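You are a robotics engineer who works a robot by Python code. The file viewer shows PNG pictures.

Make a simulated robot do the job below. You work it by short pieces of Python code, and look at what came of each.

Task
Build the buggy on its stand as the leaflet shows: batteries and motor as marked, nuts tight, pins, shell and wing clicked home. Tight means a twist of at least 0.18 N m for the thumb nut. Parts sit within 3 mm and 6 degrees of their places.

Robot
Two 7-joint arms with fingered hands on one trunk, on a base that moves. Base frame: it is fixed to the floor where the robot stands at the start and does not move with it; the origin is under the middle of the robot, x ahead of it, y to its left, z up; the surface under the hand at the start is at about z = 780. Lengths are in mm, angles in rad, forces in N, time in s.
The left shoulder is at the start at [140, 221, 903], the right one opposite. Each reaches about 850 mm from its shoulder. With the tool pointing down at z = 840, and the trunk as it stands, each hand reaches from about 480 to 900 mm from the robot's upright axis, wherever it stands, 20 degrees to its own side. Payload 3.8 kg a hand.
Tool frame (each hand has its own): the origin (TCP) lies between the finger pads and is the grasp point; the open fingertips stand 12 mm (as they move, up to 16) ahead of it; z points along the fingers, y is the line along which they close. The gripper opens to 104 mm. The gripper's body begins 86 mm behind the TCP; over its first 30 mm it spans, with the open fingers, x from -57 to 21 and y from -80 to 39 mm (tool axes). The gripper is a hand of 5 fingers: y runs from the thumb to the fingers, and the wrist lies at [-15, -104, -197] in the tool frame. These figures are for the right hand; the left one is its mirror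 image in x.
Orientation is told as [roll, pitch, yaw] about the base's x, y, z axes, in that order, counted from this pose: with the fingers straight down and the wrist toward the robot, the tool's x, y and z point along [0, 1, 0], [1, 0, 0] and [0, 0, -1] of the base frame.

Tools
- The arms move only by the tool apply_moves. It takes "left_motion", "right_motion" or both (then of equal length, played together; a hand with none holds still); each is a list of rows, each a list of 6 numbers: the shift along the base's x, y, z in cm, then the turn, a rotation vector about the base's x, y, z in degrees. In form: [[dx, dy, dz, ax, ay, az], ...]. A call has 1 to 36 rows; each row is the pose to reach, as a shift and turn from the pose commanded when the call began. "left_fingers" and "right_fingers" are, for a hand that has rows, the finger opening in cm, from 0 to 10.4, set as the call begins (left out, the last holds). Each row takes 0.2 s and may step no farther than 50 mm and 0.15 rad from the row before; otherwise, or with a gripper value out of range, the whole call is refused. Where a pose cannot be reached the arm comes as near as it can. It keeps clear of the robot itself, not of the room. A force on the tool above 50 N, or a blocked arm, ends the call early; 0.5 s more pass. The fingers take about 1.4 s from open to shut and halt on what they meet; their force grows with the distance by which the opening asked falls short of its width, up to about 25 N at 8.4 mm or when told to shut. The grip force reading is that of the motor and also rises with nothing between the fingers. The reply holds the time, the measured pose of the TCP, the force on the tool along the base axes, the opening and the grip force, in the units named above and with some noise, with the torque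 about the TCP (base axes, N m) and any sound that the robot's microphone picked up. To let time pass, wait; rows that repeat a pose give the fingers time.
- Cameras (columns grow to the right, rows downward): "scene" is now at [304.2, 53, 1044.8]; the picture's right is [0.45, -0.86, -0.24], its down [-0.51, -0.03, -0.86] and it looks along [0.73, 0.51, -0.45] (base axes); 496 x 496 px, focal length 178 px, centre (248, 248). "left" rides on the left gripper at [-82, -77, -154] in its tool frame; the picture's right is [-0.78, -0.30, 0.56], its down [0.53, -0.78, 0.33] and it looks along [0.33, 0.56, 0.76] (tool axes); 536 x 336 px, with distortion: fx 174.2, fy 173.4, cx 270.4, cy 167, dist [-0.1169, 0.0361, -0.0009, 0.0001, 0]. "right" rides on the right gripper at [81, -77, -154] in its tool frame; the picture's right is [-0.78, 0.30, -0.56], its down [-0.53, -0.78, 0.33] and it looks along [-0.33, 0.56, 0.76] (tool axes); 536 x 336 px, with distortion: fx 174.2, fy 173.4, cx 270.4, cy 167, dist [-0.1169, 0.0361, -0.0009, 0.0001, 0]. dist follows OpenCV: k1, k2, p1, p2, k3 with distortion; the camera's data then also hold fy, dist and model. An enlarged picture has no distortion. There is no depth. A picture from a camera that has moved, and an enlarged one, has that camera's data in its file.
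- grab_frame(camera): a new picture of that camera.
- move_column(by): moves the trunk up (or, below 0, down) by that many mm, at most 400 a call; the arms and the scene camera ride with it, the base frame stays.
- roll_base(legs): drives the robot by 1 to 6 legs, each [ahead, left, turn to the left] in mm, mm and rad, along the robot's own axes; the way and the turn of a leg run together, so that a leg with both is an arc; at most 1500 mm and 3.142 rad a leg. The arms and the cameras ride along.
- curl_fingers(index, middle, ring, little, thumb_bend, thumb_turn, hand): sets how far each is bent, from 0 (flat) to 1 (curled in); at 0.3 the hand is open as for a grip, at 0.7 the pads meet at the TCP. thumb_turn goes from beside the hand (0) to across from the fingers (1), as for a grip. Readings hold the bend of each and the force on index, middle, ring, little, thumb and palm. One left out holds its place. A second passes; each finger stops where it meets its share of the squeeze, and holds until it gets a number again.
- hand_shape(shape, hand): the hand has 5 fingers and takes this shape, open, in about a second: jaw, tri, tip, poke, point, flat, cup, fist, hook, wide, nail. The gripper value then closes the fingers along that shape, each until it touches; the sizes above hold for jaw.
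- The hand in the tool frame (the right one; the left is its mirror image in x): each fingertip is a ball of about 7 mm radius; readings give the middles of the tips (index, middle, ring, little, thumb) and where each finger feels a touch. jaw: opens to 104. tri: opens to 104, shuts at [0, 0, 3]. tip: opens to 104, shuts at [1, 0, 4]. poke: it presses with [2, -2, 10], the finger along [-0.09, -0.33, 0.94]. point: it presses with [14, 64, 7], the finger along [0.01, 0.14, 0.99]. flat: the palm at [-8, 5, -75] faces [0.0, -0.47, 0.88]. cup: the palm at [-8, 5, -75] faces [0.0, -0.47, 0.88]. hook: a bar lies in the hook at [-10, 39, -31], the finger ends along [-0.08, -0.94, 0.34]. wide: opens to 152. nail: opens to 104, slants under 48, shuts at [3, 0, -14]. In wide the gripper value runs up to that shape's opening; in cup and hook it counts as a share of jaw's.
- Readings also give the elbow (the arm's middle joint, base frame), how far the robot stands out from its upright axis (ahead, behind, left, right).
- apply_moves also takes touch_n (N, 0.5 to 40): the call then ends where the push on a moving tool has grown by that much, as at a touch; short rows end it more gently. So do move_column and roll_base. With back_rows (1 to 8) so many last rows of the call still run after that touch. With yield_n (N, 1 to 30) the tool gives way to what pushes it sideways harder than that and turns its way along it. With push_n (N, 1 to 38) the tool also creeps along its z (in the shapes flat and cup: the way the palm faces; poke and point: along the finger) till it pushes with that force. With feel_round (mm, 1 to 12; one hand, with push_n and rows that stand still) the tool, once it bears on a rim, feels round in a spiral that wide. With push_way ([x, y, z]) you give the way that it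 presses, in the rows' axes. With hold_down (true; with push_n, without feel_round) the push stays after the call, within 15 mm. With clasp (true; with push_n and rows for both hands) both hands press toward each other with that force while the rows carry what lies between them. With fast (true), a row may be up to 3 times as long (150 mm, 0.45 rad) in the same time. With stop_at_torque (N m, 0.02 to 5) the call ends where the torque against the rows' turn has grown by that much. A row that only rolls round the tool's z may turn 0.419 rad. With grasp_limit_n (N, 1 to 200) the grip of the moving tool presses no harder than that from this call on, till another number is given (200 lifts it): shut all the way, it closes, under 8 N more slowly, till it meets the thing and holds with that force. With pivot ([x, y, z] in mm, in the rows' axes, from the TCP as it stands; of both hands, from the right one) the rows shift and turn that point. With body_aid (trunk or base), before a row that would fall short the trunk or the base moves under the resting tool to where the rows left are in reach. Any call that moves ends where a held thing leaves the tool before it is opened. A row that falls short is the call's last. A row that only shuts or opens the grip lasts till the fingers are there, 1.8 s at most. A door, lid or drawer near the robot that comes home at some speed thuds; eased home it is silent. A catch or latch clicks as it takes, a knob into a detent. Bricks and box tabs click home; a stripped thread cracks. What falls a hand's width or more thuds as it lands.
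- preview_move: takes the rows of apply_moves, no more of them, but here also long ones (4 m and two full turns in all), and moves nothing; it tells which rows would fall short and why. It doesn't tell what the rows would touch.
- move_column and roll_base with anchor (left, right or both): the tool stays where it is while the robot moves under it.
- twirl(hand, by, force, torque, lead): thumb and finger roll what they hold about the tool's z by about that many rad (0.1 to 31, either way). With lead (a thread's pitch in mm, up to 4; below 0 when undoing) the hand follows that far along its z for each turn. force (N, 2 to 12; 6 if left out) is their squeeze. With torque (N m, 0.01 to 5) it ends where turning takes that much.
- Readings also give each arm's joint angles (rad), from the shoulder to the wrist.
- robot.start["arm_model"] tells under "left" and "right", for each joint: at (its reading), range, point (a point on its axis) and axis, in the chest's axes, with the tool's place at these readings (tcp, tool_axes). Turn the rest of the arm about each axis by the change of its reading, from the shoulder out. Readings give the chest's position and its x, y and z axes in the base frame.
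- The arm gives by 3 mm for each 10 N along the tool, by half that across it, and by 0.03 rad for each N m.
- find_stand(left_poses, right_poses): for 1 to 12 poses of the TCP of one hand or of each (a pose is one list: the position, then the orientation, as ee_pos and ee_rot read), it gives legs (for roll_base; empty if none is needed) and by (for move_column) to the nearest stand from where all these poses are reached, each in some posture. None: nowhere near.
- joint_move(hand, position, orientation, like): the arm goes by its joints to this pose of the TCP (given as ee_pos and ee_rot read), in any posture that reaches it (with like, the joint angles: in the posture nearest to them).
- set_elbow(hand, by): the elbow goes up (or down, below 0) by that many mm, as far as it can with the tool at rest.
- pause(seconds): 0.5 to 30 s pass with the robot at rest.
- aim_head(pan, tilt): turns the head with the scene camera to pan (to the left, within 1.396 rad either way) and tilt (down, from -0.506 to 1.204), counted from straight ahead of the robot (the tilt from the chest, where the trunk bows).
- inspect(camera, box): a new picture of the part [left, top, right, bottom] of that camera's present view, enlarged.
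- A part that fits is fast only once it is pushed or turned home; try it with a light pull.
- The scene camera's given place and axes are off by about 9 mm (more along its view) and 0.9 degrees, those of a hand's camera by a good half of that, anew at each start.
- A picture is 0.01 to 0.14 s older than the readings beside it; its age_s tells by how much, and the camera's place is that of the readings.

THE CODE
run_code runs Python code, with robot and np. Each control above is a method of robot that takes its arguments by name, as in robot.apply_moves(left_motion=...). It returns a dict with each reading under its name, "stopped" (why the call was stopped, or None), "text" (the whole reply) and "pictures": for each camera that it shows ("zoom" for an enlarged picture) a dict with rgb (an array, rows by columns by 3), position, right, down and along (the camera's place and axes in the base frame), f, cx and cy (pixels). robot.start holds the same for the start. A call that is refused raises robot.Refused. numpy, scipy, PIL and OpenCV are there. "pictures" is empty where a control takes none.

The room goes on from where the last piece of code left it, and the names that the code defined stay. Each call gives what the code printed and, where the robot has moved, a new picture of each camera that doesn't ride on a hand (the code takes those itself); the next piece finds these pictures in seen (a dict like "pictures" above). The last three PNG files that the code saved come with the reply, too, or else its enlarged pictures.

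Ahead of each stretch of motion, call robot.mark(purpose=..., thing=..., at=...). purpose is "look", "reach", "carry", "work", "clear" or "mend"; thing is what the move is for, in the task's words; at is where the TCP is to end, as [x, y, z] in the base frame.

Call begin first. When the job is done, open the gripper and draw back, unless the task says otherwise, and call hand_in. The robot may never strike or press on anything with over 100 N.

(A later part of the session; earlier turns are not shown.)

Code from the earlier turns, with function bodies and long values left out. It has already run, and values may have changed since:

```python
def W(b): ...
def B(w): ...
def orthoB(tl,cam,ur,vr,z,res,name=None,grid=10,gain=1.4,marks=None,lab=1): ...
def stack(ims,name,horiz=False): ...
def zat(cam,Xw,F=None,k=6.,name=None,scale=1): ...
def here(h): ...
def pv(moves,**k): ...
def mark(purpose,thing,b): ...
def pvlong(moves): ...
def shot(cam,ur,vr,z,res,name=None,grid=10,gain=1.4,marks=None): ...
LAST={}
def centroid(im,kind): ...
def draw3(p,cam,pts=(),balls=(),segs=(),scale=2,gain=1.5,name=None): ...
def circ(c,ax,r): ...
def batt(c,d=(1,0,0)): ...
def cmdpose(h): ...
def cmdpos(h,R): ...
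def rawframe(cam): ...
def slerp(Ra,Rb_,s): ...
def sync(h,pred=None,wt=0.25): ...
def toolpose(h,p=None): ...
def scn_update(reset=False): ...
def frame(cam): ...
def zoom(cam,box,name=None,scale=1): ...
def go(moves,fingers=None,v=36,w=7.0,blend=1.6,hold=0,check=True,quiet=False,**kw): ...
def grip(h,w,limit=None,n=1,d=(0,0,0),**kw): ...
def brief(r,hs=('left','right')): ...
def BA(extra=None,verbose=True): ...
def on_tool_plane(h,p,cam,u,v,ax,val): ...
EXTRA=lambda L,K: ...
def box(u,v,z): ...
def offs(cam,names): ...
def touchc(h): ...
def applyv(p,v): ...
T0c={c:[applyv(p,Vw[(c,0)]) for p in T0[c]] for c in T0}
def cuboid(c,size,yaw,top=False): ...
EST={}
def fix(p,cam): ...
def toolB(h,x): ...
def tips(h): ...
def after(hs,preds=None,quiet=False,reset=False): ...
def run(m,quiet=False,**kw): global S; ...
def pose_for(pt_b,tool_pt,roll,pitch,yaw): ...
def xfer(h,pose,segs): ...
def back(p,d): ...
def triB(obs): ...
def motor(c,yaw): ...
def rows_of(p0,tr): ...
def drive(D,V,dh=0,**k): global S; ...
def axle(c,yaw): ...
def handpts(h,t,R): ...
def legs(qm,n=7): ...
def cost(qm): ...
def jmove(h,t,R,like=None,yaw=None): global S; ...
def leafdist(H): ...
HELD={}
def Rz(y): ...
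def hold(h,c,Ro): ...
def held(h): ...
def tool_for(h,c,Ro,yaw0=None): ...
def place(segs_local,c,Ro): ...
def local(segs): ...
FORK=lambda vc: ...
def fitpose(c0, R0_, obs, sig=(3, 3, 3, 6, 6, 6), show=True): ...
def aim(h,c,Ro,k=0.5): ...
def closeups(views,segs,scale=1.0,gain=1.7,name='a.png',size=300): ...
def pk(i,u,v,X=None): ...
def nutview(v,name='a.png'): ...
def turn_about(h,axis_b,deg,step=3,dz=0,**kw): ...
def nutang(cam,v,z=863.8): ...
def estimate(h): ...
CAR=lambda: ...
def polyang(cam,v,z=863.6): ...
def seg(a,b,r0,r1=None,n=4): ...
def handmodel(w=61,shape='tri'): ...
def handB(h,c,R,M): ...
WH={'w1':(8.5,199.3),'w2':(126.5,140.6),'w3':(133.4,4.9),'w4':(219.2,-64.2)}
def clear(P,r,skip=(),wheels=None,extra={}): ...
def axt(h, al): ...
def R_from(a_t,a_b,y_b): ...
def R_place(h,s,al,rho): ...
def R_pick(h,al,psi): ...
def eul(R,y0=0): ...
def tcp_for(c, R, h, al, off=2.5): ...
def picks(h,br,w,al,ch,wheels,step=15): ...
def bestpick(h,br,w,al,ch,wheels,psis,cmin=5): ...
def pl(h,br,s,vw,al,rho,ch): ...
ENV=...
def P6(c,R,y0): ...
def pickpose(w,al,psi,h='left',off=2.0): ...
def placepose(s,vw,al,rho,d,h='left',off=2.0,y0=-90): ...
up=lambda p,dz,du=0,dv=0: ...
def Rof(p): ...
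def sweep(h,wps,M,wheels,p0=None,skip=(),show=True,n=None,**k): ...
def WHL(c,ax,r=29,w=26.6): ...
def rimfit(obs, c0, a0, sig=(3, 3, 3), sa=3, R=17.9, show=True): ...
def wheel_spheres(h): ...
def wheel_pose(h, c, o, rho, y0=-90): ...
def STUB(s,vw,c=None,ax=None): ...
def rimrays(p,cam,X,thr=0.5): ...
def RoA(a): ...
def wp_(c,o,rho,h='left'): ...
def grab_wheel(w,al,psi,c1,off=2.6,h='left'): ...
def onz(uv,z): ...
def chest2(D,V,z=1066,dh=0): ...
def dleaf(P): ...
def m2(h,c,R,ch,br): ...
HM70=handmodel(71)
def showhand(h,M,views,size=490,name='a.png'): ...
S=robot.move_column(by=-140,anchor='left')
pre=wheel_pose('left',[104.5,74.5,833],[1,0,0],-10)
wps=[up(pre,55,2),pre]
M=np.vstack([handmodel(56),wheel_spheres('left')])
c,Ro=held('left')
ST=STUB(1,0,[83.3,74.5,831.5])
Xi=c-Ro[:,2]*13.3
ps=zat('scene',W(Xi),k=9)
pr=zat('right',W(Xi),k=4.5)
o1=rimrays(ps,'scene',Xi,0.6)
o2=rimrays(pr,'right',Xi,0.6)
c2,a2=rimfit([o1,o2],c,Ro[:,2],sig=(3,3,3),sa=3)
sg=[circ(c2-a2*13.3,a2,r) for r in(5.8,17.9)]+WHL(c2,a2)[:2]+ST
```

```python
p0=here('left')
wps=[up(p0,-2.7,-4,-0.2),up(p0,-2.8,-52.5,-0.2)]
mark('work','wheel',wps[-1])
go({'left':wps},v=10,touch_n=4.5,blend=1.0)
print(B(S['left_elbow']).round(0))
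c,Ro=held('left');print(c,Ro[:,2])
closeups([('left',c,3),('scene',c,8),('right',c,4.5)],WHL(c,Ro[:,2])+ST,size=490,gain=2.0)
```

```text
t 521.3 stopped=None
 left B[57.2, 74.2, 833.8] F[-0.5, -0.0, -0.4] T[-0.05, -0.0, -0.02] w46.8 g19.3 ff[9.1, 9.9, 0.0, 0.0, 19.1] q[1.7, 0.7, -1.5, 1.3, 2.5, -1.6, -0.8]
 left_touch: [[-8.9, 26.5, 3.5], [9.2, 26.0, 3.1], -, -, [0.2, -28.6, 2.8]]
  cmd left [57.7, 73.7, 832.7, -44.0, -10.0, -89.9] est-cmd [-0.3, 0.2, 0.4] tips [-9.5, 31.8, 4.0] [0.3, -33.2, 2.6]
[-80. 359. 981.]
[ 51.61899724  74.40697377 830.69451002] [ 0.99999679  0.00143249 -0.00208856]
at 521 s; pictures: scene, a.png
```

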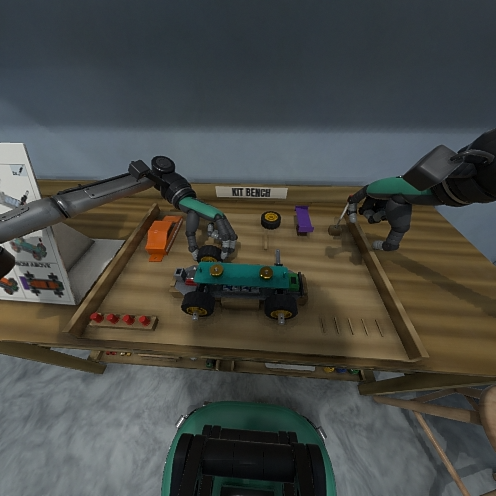

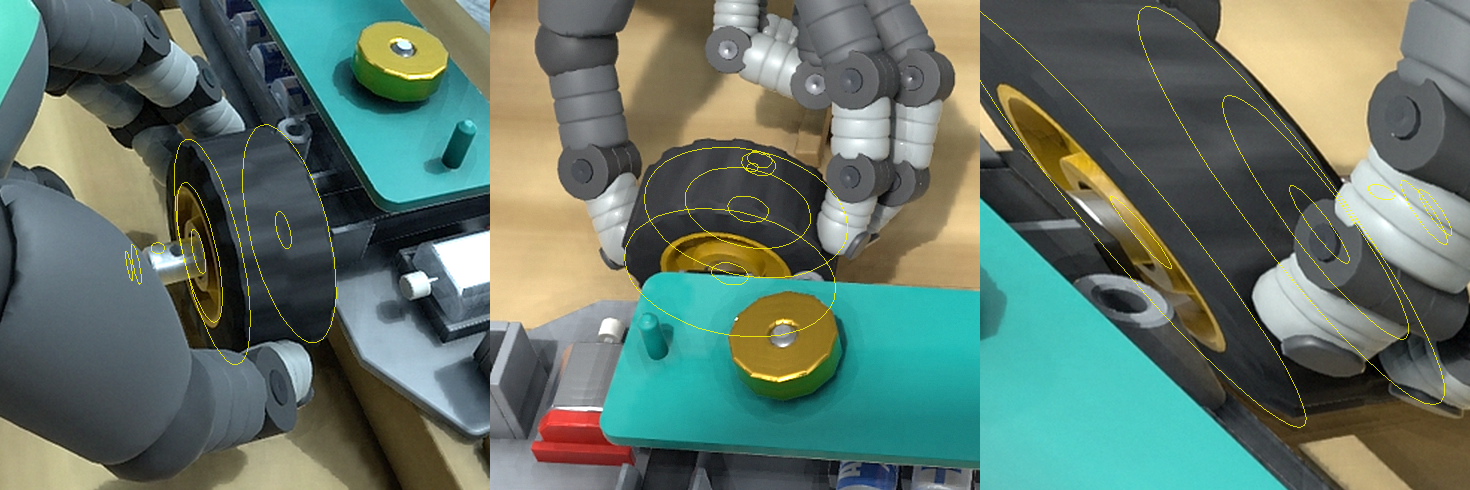

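```python
shot('scene',[-100,100],[-135,150],836.2,4.4,'a.png',grid=10)
a=shot('left',[20,95],[35,115],836.2,8,None,grid=5,gain=2.2);b=shot('right',[10,85],[35,115],836.2,8,None,grid=5,gain=2.2);stack([a,b],'b.png',True)
```

```text
at 521 s; pictures: a.png, b.png
```

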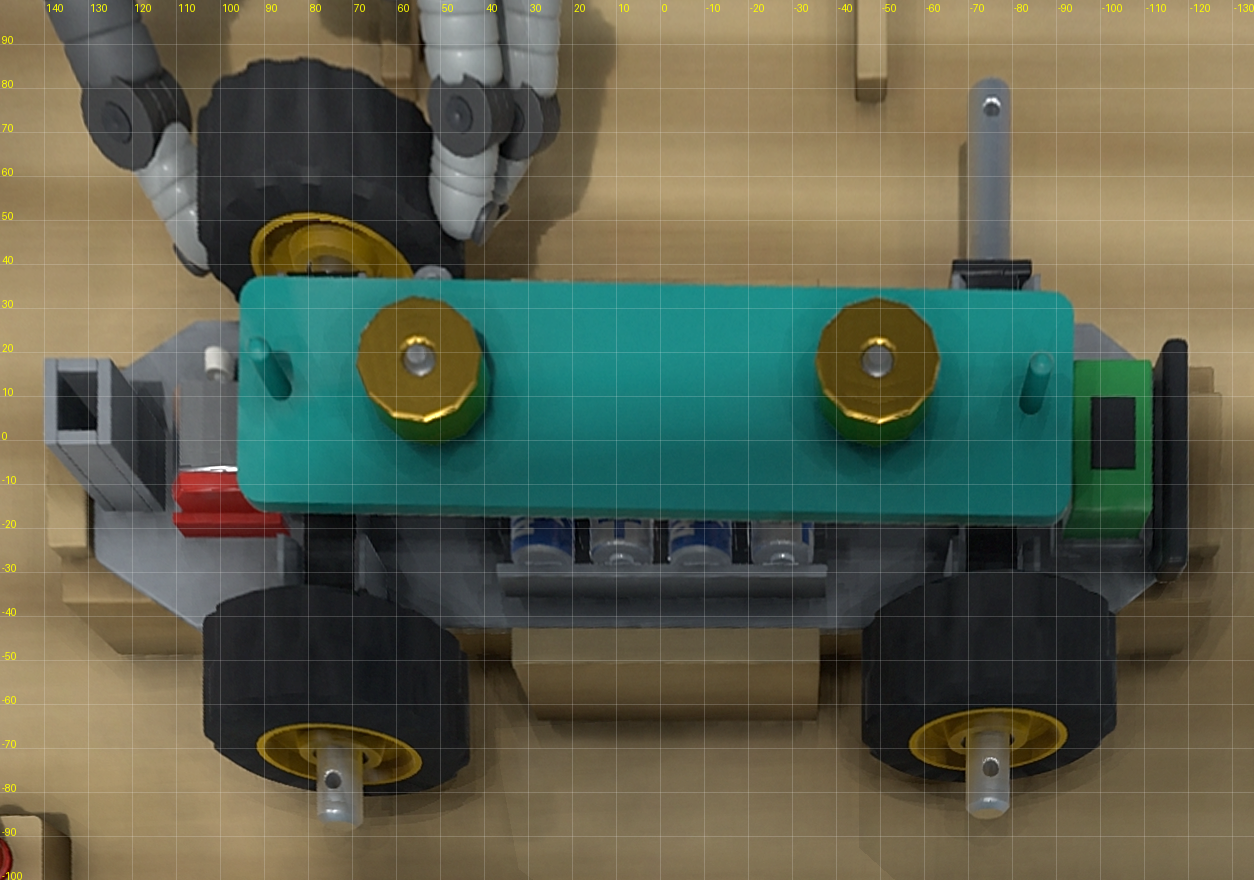

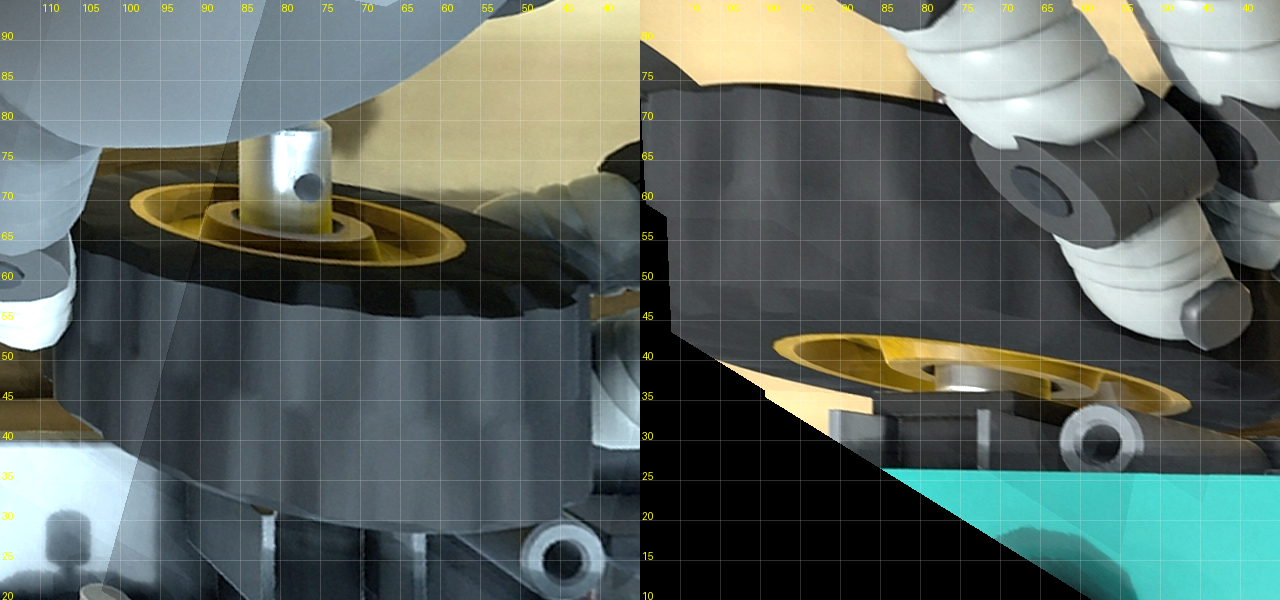

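```python
p0=here('left')
go({'left':[up(p0,0,-3.6,0)]},v=1.5,touch_n=3,blend=0.5)
a=shot('left',[20,95],[35,115],836.2,8,None,grid=5,gain=2.2);b=shot('right',[10,85],[35,115],836.2,8,None,grid=5,gain=2.2);stack([a,b],'b.png',True)
```

```text
t 522.2 stopped=None
 left B[53.5, 73.4, 833.4] F[0.8, 0.5, 0.9] T[-0.01, 0.03, 0.04] w46.8 g18.7 ff[8.9, 10.4, 0.1, 0.0, 19.3] q[1.7, 0.7, -1.5, 1.3, 2.5, -1.6, -0.8]
 left_touch: [[-9.4, 27.0, 3.7], [8.6, 27.4, 2.9], -, -, [0.4, -29.5, 3.3]]
  cmd left [54.1, 73.6, 832.8, -44.1, -10.0, -89.9] est-cmd [-0.1, -0.0, 0.1] tips [-9.5, 31.8, 4.0] [1.1, -34.2, 2.9]
at 522 s; pictures: scene, b.png
```

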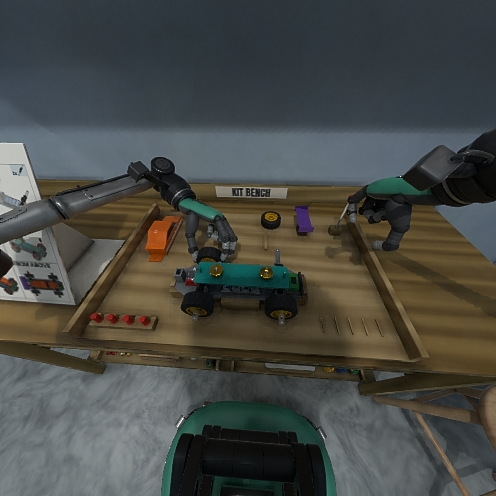

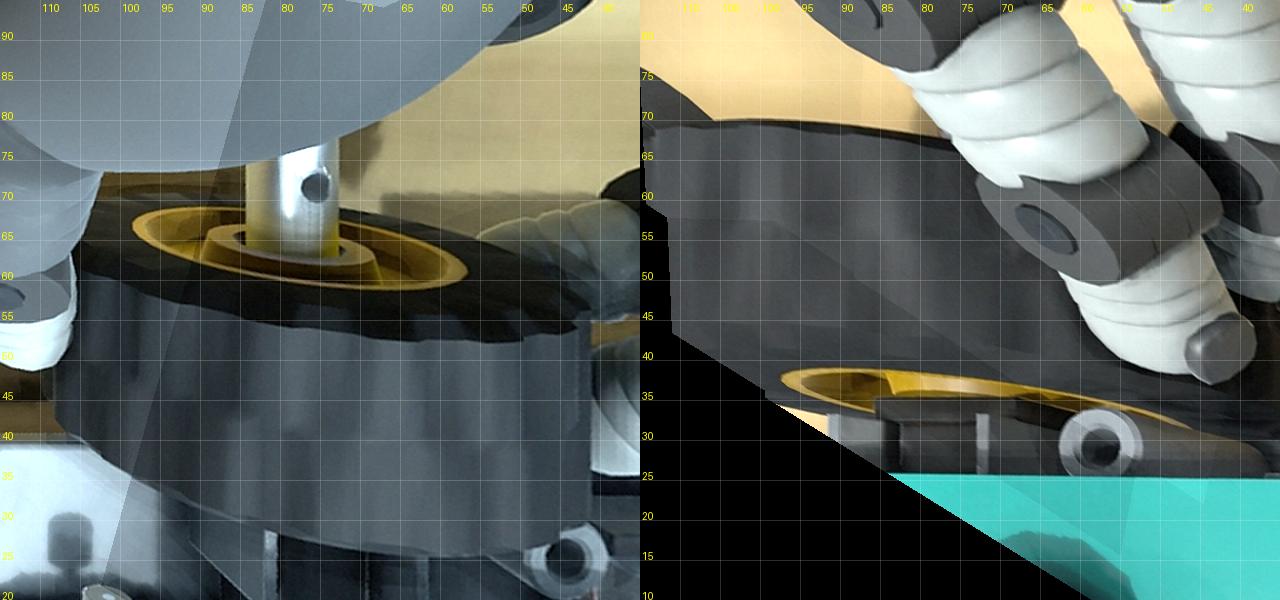

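```python
mark('clear','wheel',up(here('left'),60))
grip('left',72)
ENV['FL']=[36,64,46,104,802,861]
pk4=pickpose('w4',47,-123,off=3.9);p0=here('left')
wps=[up(p0,55,8),np.r_[140,10,915,5,-4,-108],up(pk4,70),up(pk4,32)]
sweep('left',wps[1:]+[up(pk4,8)],HM70,[],p0=wps[0]);sweep('left',[pk4],HM70,[],p0=wps[-1],skip=('tray',))
pre=placepose(1,-75,47,6,105)
pvlong({'left':wps+[pk4,up(pk4,60),up(pre,60),pre,placepose(1,-75,47,6,53)]})
mark('reach','wheel',pk4)
go({'left':wps},fingers={'left':71})
print(S['left_fingertips'],B(S['left_elbow']).round(0))
X=[*WH['w4'],819.3];p=zat('left',W(X),k=4)
c1,a1=rimfit([rimrays(p,'left',X)],[*WH['w4'],806],[0,0,1],sig=(3,3,.5),sa=.3)
closeups([('left',X,3),('scene',X,6),('right',X,4)],WHL(c1,a1),size=490)
```

```text
t 523.7 stopped=None
 left B[53.3, 73.5, 833.5] F[-0.2, -0.3, 0.2] T[-0.01, 0.03, 0.02] w72.9 g0.1 ff[0.1, 0.0, 0.0, 0.0, 0.0] q[1.7, 0.7, -1.5, 1.3, 2.5, -1.6, -0.8]
 left_mean force: [0.44, 0.11, 0.64] | right_mean force: [0.06, 0.05, 0.1]
  cmd left [54.1, 73.7, 832.8, -44.1, -10.0, -89.9] est-cmd [-0.2, -0.0, 0.1] tips [-8.9, 43.1, 4.7] [0.7, -45.0, 2.2]
least clearance (10.2, 'wallF', 26, [217.0, -63.0, 824.0, 47.0, -0.0, -123.0])
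least clearance (10.2, 'wallF', 26, [217.0, -63.0, 825.0, 47.0, -0.0, -123.0])
14 ['every row is in reach']
t 527.8 stopped=None
 left B[215.6, -63.1, 843.7] F[-0.1, 0.2, -0.2] T[0.01, -0.0, 0.0] w71.9 g0.0 ff[0.0, 0.0, 0.1, 0.0, 0.0] q[1.6, 0.6, -1.3, 1.5, 1.9, -0.8, -1.8]
  cmd left [217.3, -62.9, 844.2, 47.0, 0.0, -123.1] est-cmd [-0.1, -0.0, -0.8] tips [-8.7, 41.5, 3.8] [-0.2, -43.5, 3.3]
[[-8.7, 41.5, 3.8], [9.0, 43.1, 3.6], [25.5, -7.1, -56.3], [36.6, -8.3, -61.4], [-0.2, -43.5, 3.3]] [-64. 335. 968.]
wheel [220.9 -65.5 805.8] axis [0.003 0.    1.   ] dR -0.14 [(0.28, 0.66)]
at 528 s; pictures: scene, a.png
```

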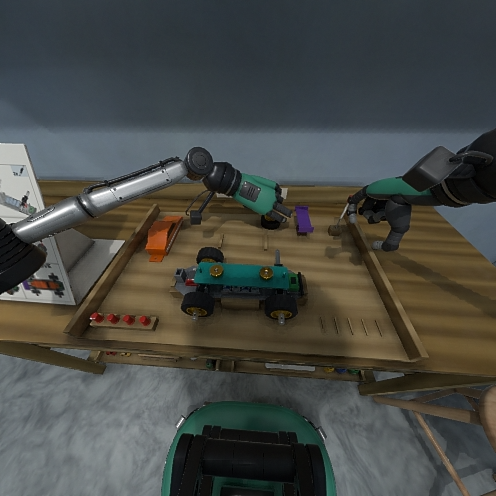

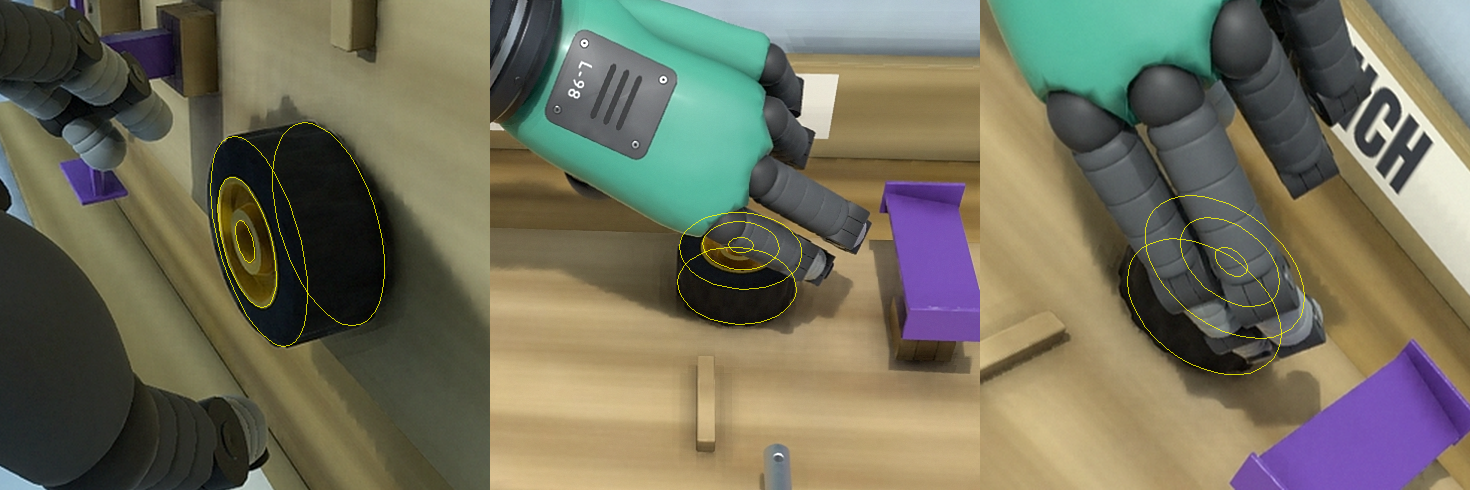

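```python
R=R_pick('left',47,-123);T=P6(tcp_for([220.2,-64.8,806],R,'left',47,4.2)+R[:,1]*1.5,R,-123);T[2]+=0.3
go({'left':[T]},v=10,touch_n=3)
X=[220.2,-64.8,819.3];p=zat('left',W(X),k=4)
c1,a1=rimfit([rimrays(p,'left',X)],[220.2,-64.8,806],[0,0,1],sig=(2,2,1.2),sa=.4)
t,R_=EST['left'];print([B(t+R_@np.array(x)).round(1) for x in S['left_fingertips']],B(S['left_elbow']).round(0))
closeups([('left',X,3),('scene',X,8),('right',X,4)],WHL(c1,a1),size=490)
```

```text
t 529.6 stopped=None
 left B[218.1, -65.3, 812.3] F[-1.0, -0.3, 0.2] T[-0.0, 0.03, 0.03] w71.9 g0.1 ff[0.0, 0.0, 0.0, 0.0, 0.0] q[1.6, 0.6, -1.3, 1.5, 1.9, -0.8, -1.8]
  cmd left [217.4, -64.7, 812.7, 47.0, 0.0, -123.0] est-cmd [0.9, -0.1, -0.2] tips [-8.7, 41.5, 3.8] [-0.2, -43.5, 3.3]
wheel [220.6 -64.5 805.8] axis [-0.003  0.004  1.   ] dR -0.01 [(1.73, 0.3)]
[array([193. , -97.9, 803.5]), array([ 202.1, -105.8,  816.6]), array([202.1, -46. , 869.5]), array([205.9, -47.1, 881.1]), array([244. , -29.7, 810.2])] [-70. 329. 955.]
at 530 s; pictures: scene, a.png
```

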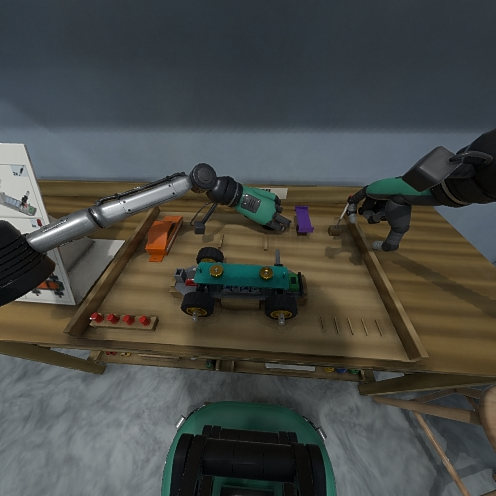

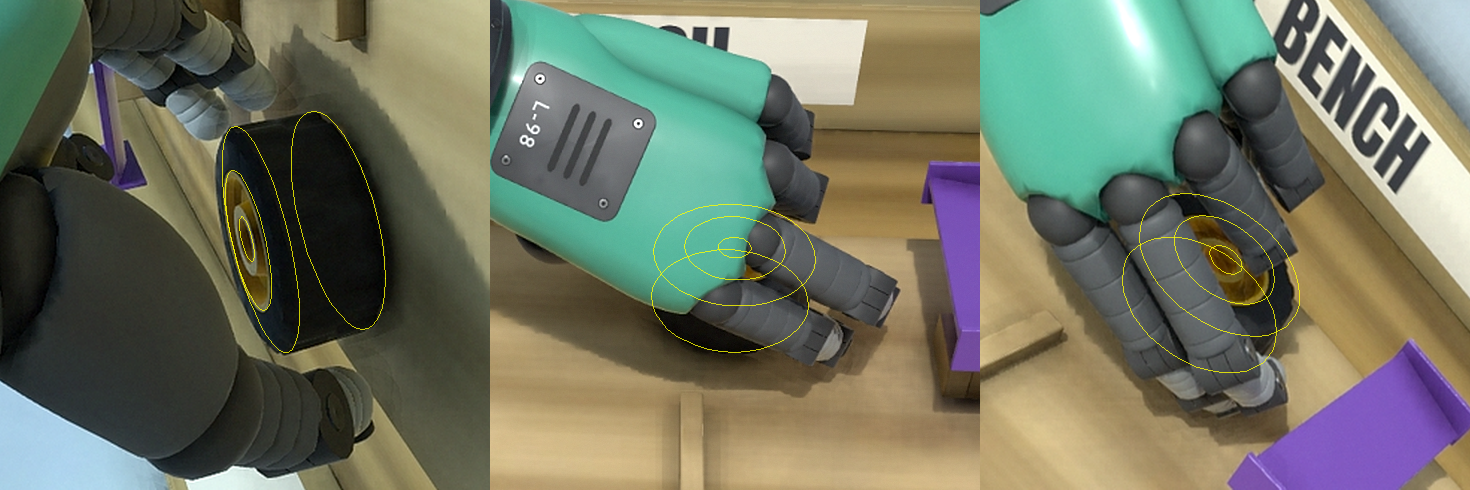

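```python
grip('left',40,limit=20,n=3,d=(0,0.3,0))
t,R_=EST['left'];f=np.array(S['left_fingertips']);mid=((f[0]+f[1])/2+f[4])/2
c=B(t+R_@mid);c[2]=806;hold('left',c,np.eye(3));print(c,HELD['left'][0])
p0=here('left');pre=wheel_pose('left',[104,-75.3,832.5],[1,0,0],6)
wps=[up(p0,50,-4),np.r_[170,-60,895,10,3,-108],up(pre,50,3),pre];M=np.vstack([handmodel(56),wheel_spheres('left')])
sweep('left',wps[1:],M,[],p0=wps[0])
mark('carry','wheel',wheel_pose('left',[53,-75.3,831.5],[1,0,0],6))
go({'left':wps},v=32,w=7)
print(S['left_fingertips'],B(S['left_elbow']).round(0))
c,Ro=held('left');print(c,Ro[:,2])
ST=STUB(1,0,[82.5,-75.3,831.5])
closeups([('left',c+[-10,0,0],3),('scene',c+[-20,0,0],15),('right',c+[-15,0,0],5)],WHL(c,Ro[:,2])+[circ(c-Ro[:,2]*13.3,Ro[:,2],r) for r in(5.8,17.9)]+ST,size=490,gain=2.0)
```

```text
t 531.2 stopped=None
 left B[217.8, -62.7, 811.5] F[0.6, -0.5, -0.7] T[0.0, 0.02, 0.0] w47.6 g20.2 ff[9.7, 9.8, 0.0, 0.1, 19.4] q[1.6, 0.6, -1.3, 1.5, 1.9, -0.8, -1.8]
 left_mean force: [0.02, -0.21, 0.18] | left_touch: [[-8.1, 28.3, 4.8], [8.9, 27.0, 2.9], -, -, [1.0, -28.6, 4.4]] | right_mean force: [-0.25, 0.12, 0.03]
  cmd left [217.5, -64.5, 812.8, 47.1, 0.1, -123.0] est-cmd [0.5, 0.6, -0.4] tips [-9.4, 31.6, 3.9] [-0.4, -34.3, 3.2]
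[220.78643442 -63.87602291 806.        ] [-3.14931466 -1.46544463  6.13087366]
least clearance (3.8, 'wing', 14, [110.0, -77.0, 835.0, -43.0, 6.0, -90.0])
t 535.5 stopped=None
 left B[109.5, -77.7, 837.4] F[-4.7, 1.7, 6.3] T[-0.33, -0.24, -0.18] w47.1 g20.6 ff[9.6, 18.6, 0.2, 0.0, 19.6] q[1.8, 0.1, -1.5, 0.7, 2.3, -1.7, -0.6]
 left_touch: [[-8.4, 27.8, 5.3], [6.7, 27.6, 2.8], -, -, [1.6, -28.6, 4.1]]
  cmd left [110.5, -77.0, 834.6, -42.9, 6.0, -90.1] est-cmd [-1.6, -0.2, 3.1] tips [-9.4, 31.6, 3.9] [-0.4, -34.3, 3.2]
[[-9.4, 31.6, 3.9], [8.2, 31.1, 4.2], [24.8, -5.4, -64.7], [36.7, -4.6, -71.3], [-0.4, -34.3, 3.2]] [-26. 182. 996.]
[102.50523867 -75.49065061 835.40169967] [ 0.99997783 -0.0045232   0.00488739]
at 535 s; pictures: scene, a.png
```

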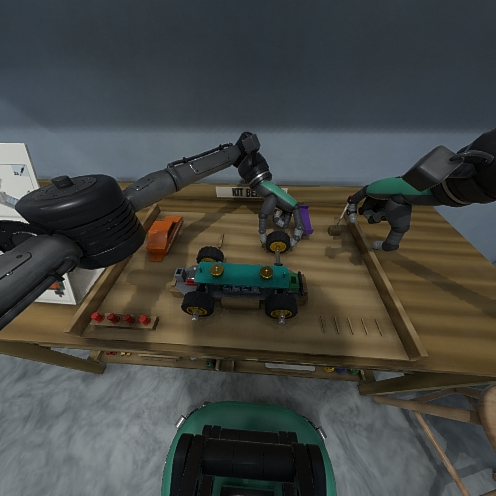

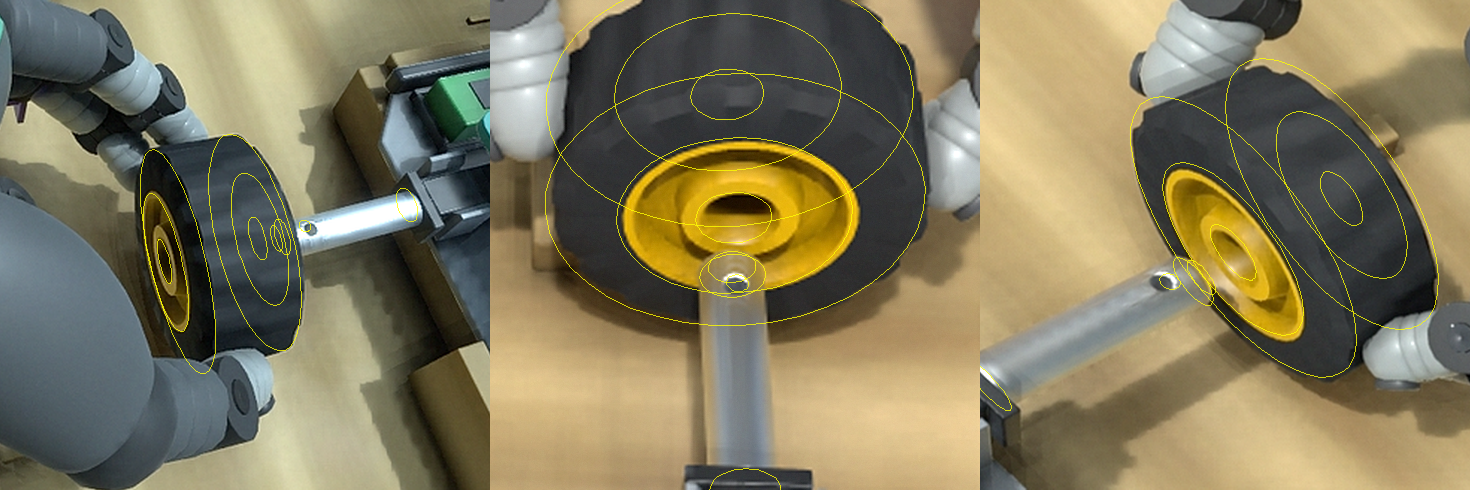

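```python
closeups([('scene',[175,-135,835],6),('right',[175,-135,835],3)],[],size=490,gain=1.8)
a=shot('right',[130,280],[-200,-90],838,4,None,grid=10,gain=2.0);b=orthoB(T0c['right'],'right',[130,280],[-200,-90],838,4,None,grid=10,gain=2.0);c_=shot('scene',[130,280],[-200,-90],838,4,None,grid=10,gain=1.6)
stack([a,b,c_],'b.png',True)
```

```text
at 535 s; pictures: a.png, b.png
```

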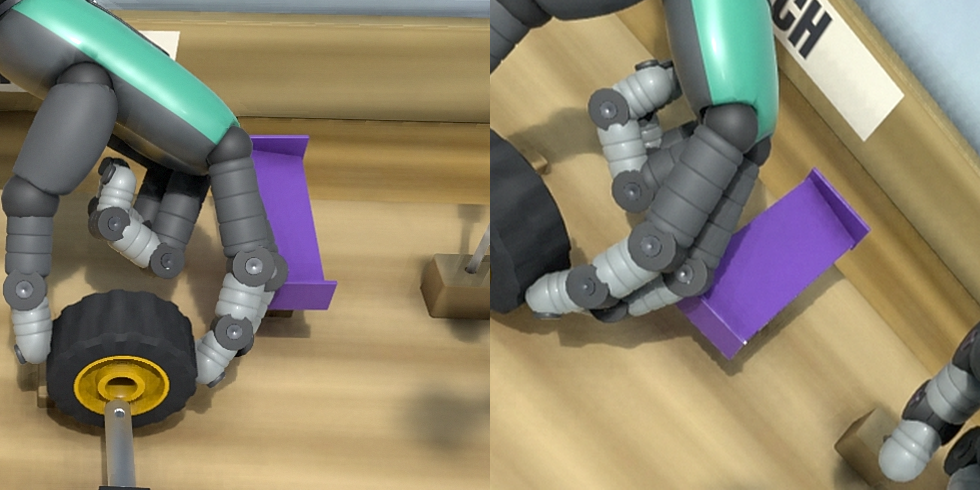

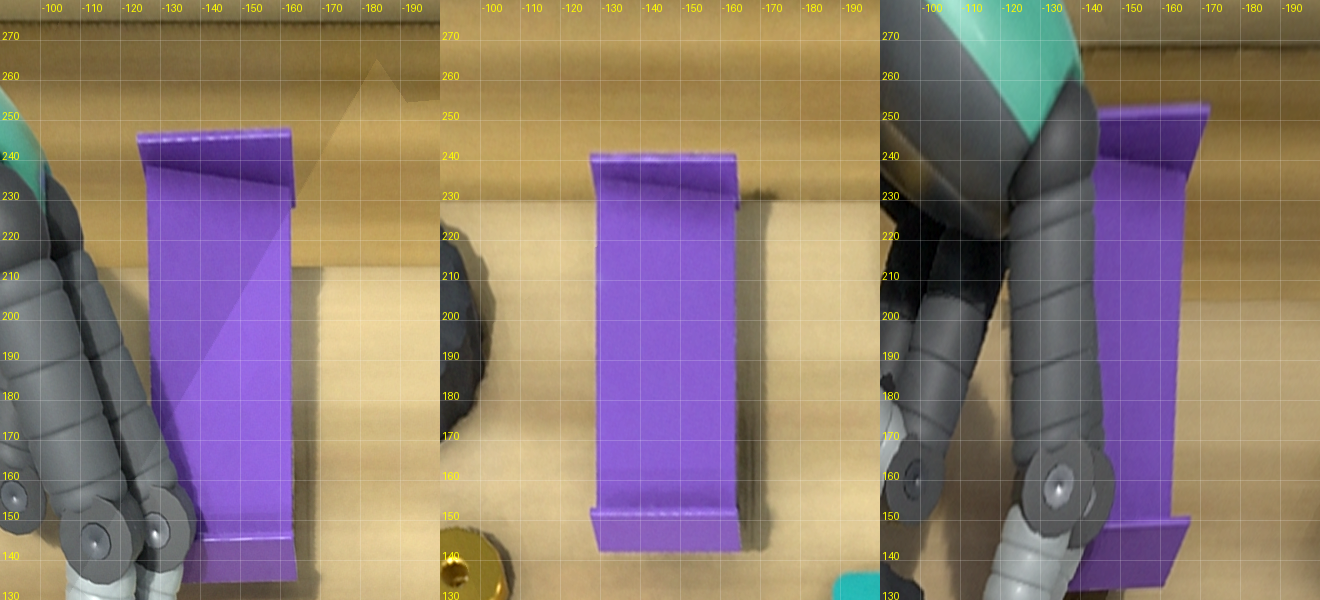

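```python
ENV['wing']=[147,245,-166,-126,792,847]
T=wheel_pose('left',[100,-75.4,832.0],[1,0,0],-1);print(T.round(1),here('left').round(1))
mark('mend','wheel',T)
go({'left':[T]},v=3,w=3.5,blend=0.6,hold=1)
c,Ro=held('left');print(c,Ro[:,2])
closeups([('left',c+[-10,0,0],3),('scene',c+[-20,0,0],15),('right',c+[-15,0,0],6)],WHL(c,Ro[:,2])+[circ(c-Ro[:,2]*13.3,Ro[:,2],r) for r in(5.8,17.9)]+ST,size=490,gain=2.0)
a=shot('right',[130,280],[-200,-90],838,3,'b.png',grid=10,gain=2.0)
```

```text
[106.5 -76.8 834.4 -42.9  -1.  -90.1] [110.5 -77.  834.6 -42.9   6.  -90.1]
t 536.5 stopped=None
 left B[106.4, -76.9, 834.9] F[0.2, 0.1, 0.2] T[0.0, 0.0, 0.03] w47.1 g20.2 ff[9.7, 9.8, 0.1, 0.0, 19.2] q[1.7, 0.1, -1.5, 0.8, 2.4, -1.6, -0.7]
 left_touch: [[-7.6, 28.4, 5.1], [8.4, 26.7, 3.0], -, -, [1.0, -28.8, 3.6]]
  cmd left [106.6, -76.9, 834.2, -42.9, -0.9, -90.2] est-cmd [0.2, 0.5, -0.2] tips [-9.4, 31.6, 3.9] [-0.4, -34.3, 3.2]
[100.25906074 -74.98559487 831.65611475] [ 0.99999646 -0.00031841  0.00264169]
at 536 s; pictures: scene, a.png, b.png
```

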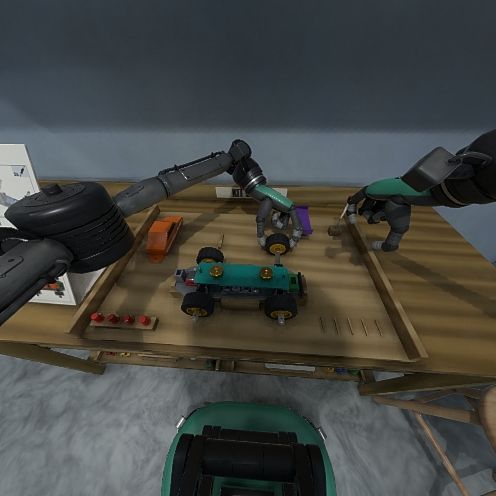

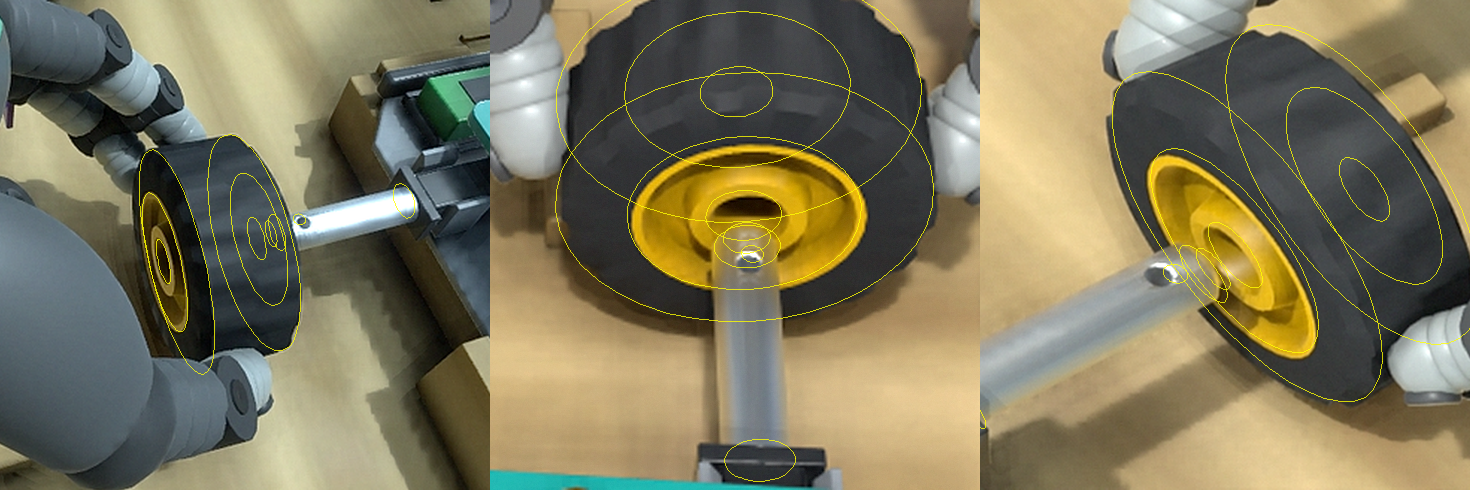

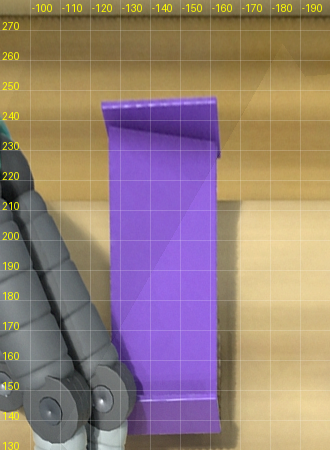

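```python
p0=here('left')
wps=[up(p0,0.1,-3,0.3),up(p0,0.0,-47.5,0.5)]
mark('work','wheel',wps[-1])
go({'left':wps},v=10,touch_n=4,blend=1.0)
c,Ro=held('left');print(c,Ro[:,2])
a=shot('left',[20,95],[-115,-35],836.2,8,None,grid=5,gain=2.2);b=shot('right',[10,85],[-115,-35],836.2,8,None,grid=5,gain=2.2);stack([a,b],'b.png',True)
shot('scene',[-100,100],[-135,150],836.2,4.4,'a.png',grid=10)
```

```text
t 538.9 stopped=None
 left B[59.3, -76.3, 834.0] F[0.0, 0.1, -0.3] T[0.01, 0.01, 0.01] w47.1 g19.9 ff[9.8, 9.6, 0.0, 0.0, 19.2] q[1.7, 0.3, -1.5, 1.2, 2.4, -1.5, -0.5]
 left_touch: [[-8.5, 28.7, 4.8], [8.1, 26.8, 3.2], -, -, [0.8, -29.8, 4.8]]
  cmd left [59.1, -76.5, 834.2, -42.9, -0.9, -90.2] est-cmd [0.2, 0.1, -0.4] tips [-9.4, 31.6, 3.9] [-0.4, -34.3, 3.2]
[ 52.79929251 -74.92644244 831.41452023] [ 0.99999565 -0.0000591  -0.00294802]
at 539 s; pictures: scene, b.png, a.png
```

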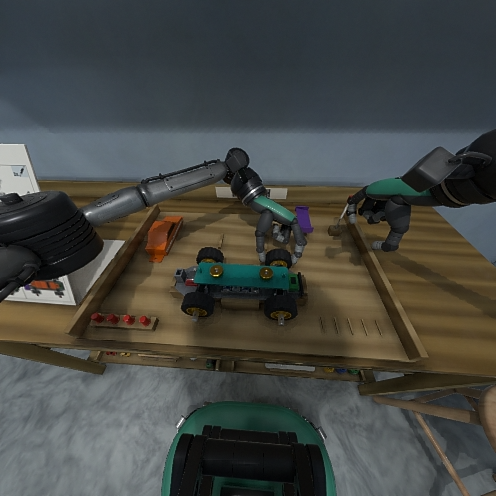

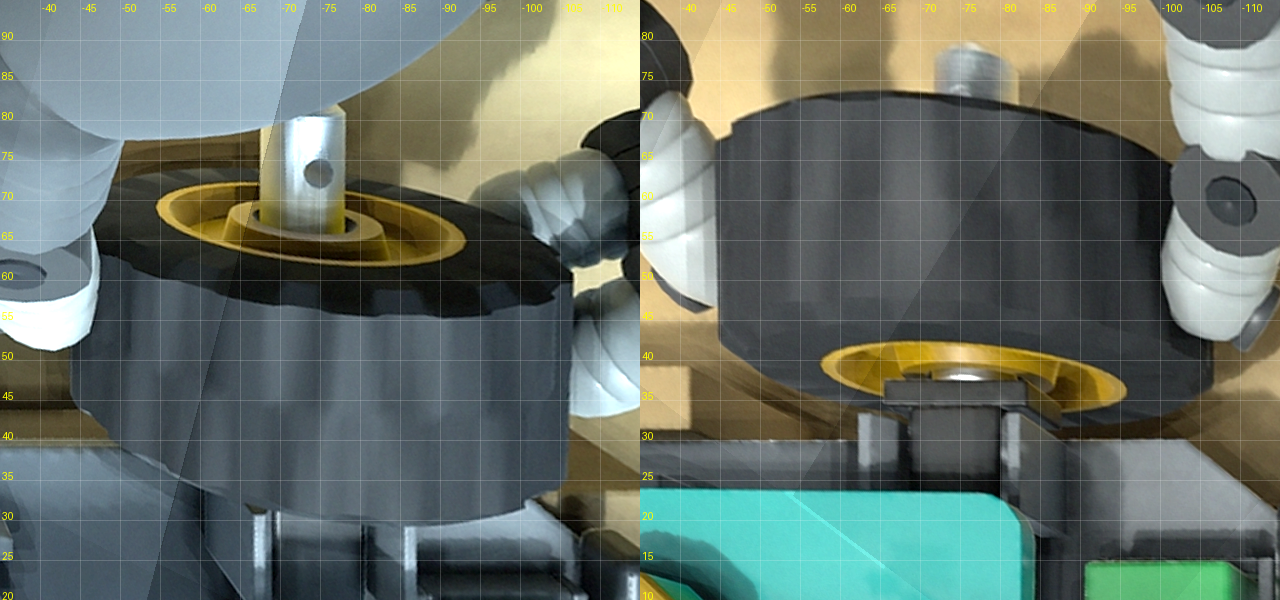

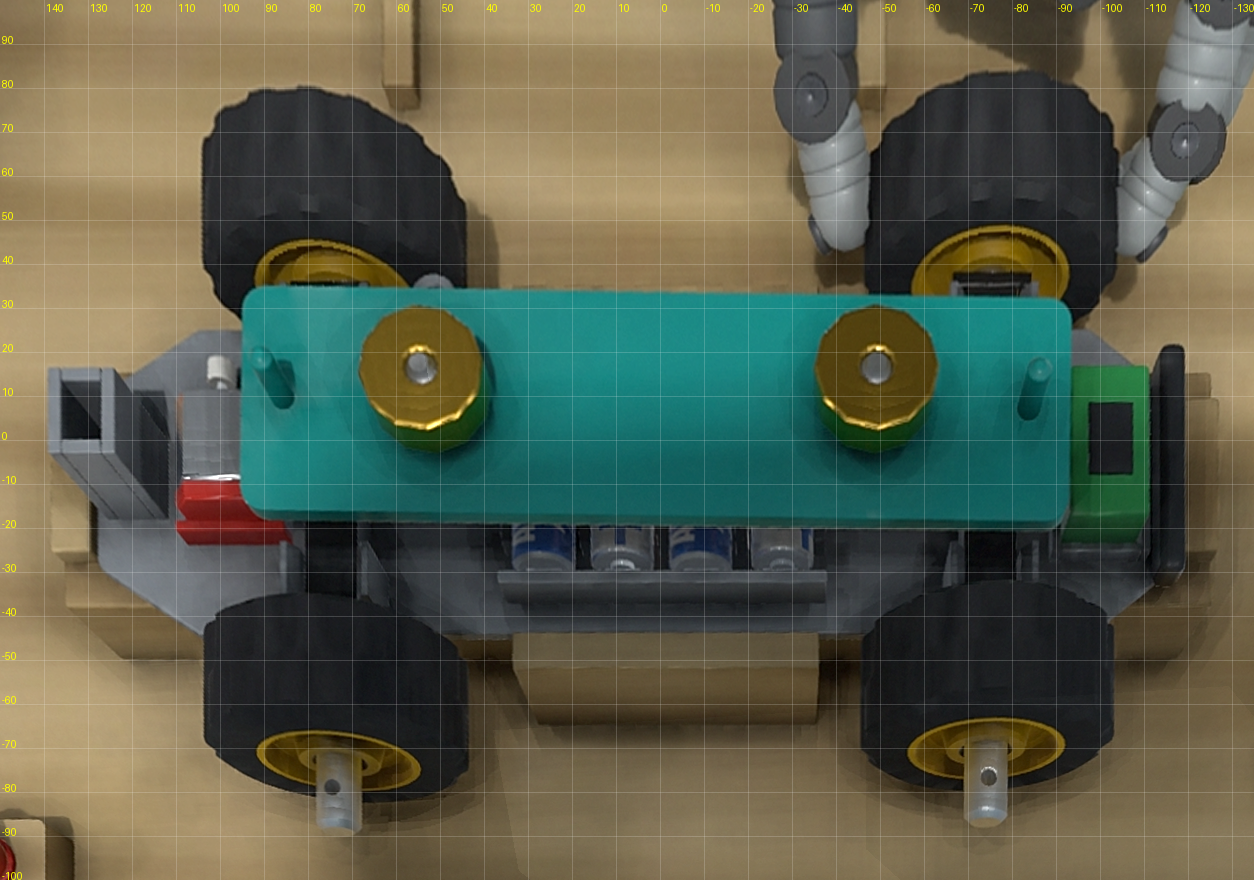

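```python
go({'left':[up(here('left'),0,-1.5,0)]},v=1.5,touch_n=3,blend=0.5)
mark('clear','wheel',up(here('left'),60))
grip('left',70)
a=shot('left',[20,95],[-115,-35],836.2,8,'b.png',grid=5,gain=2.2)
ENV['FR']=[36,65,-104,-46,802,861]
# pins: look at the block
ims=[orthoB(T0c[c_],c_,[-115,-55],[145,285],821,6,None,grid=10,gain=1.7) for c_ in('left','right','scene')]
stack(ims,'a.png',False)
```

```text
t 539.6 stopped=None
 left B[58.0, -76.5, 832.7] F[0.1, -0.6, -0.3] T[0.01, -0.02, 0.0] w47.1 g19.9 ff[9.8, 9.7, 0.0, 0.0, 19.2] q[1.7, 0.3, -1.5, 1.2, 2.4, -1.5, -0.5]
 left_touch: [[-8.4, 27.9, 5.1], [7.2, 27.2, 3.3], -, -, [0.5, -29.0, 4.6]]
  cmd left [57.6, -76.5, 834.1, -43.0, -0.8, -90.1] est-cmd [-0.0, 0.2, -0.4] tips [-9.4, 31.6, 3.9] [-0.4, -34.3, 3.2]
t 541.1 stopped=None
 left B[57.9, -76.6, 832.9] F[0.2, 0.5, -0.1] T[-0.02, 0.0, 0.05] w71.2 g0.1 ff[0.0, 0.0, 0.0, 0.0, 0.0] q[1.7, 0.3, -1.5, 1.2, 2.4, -1.5, -0.5]
 left_mean force: [0.2, -0.06, -0.16] | right_mean force: [-0.15, -0.06, 0.15]
  cmd left [57.6, -76.3, 834.3, -43.0, -0.8, -90.1] est-cmd [-0.2, 0.0, -0.3] tips [-9.1, 42.1, 3.9] [0.0, -43.0, 2.7]
at 541 s; pictures: scene, b.png, a.png
```

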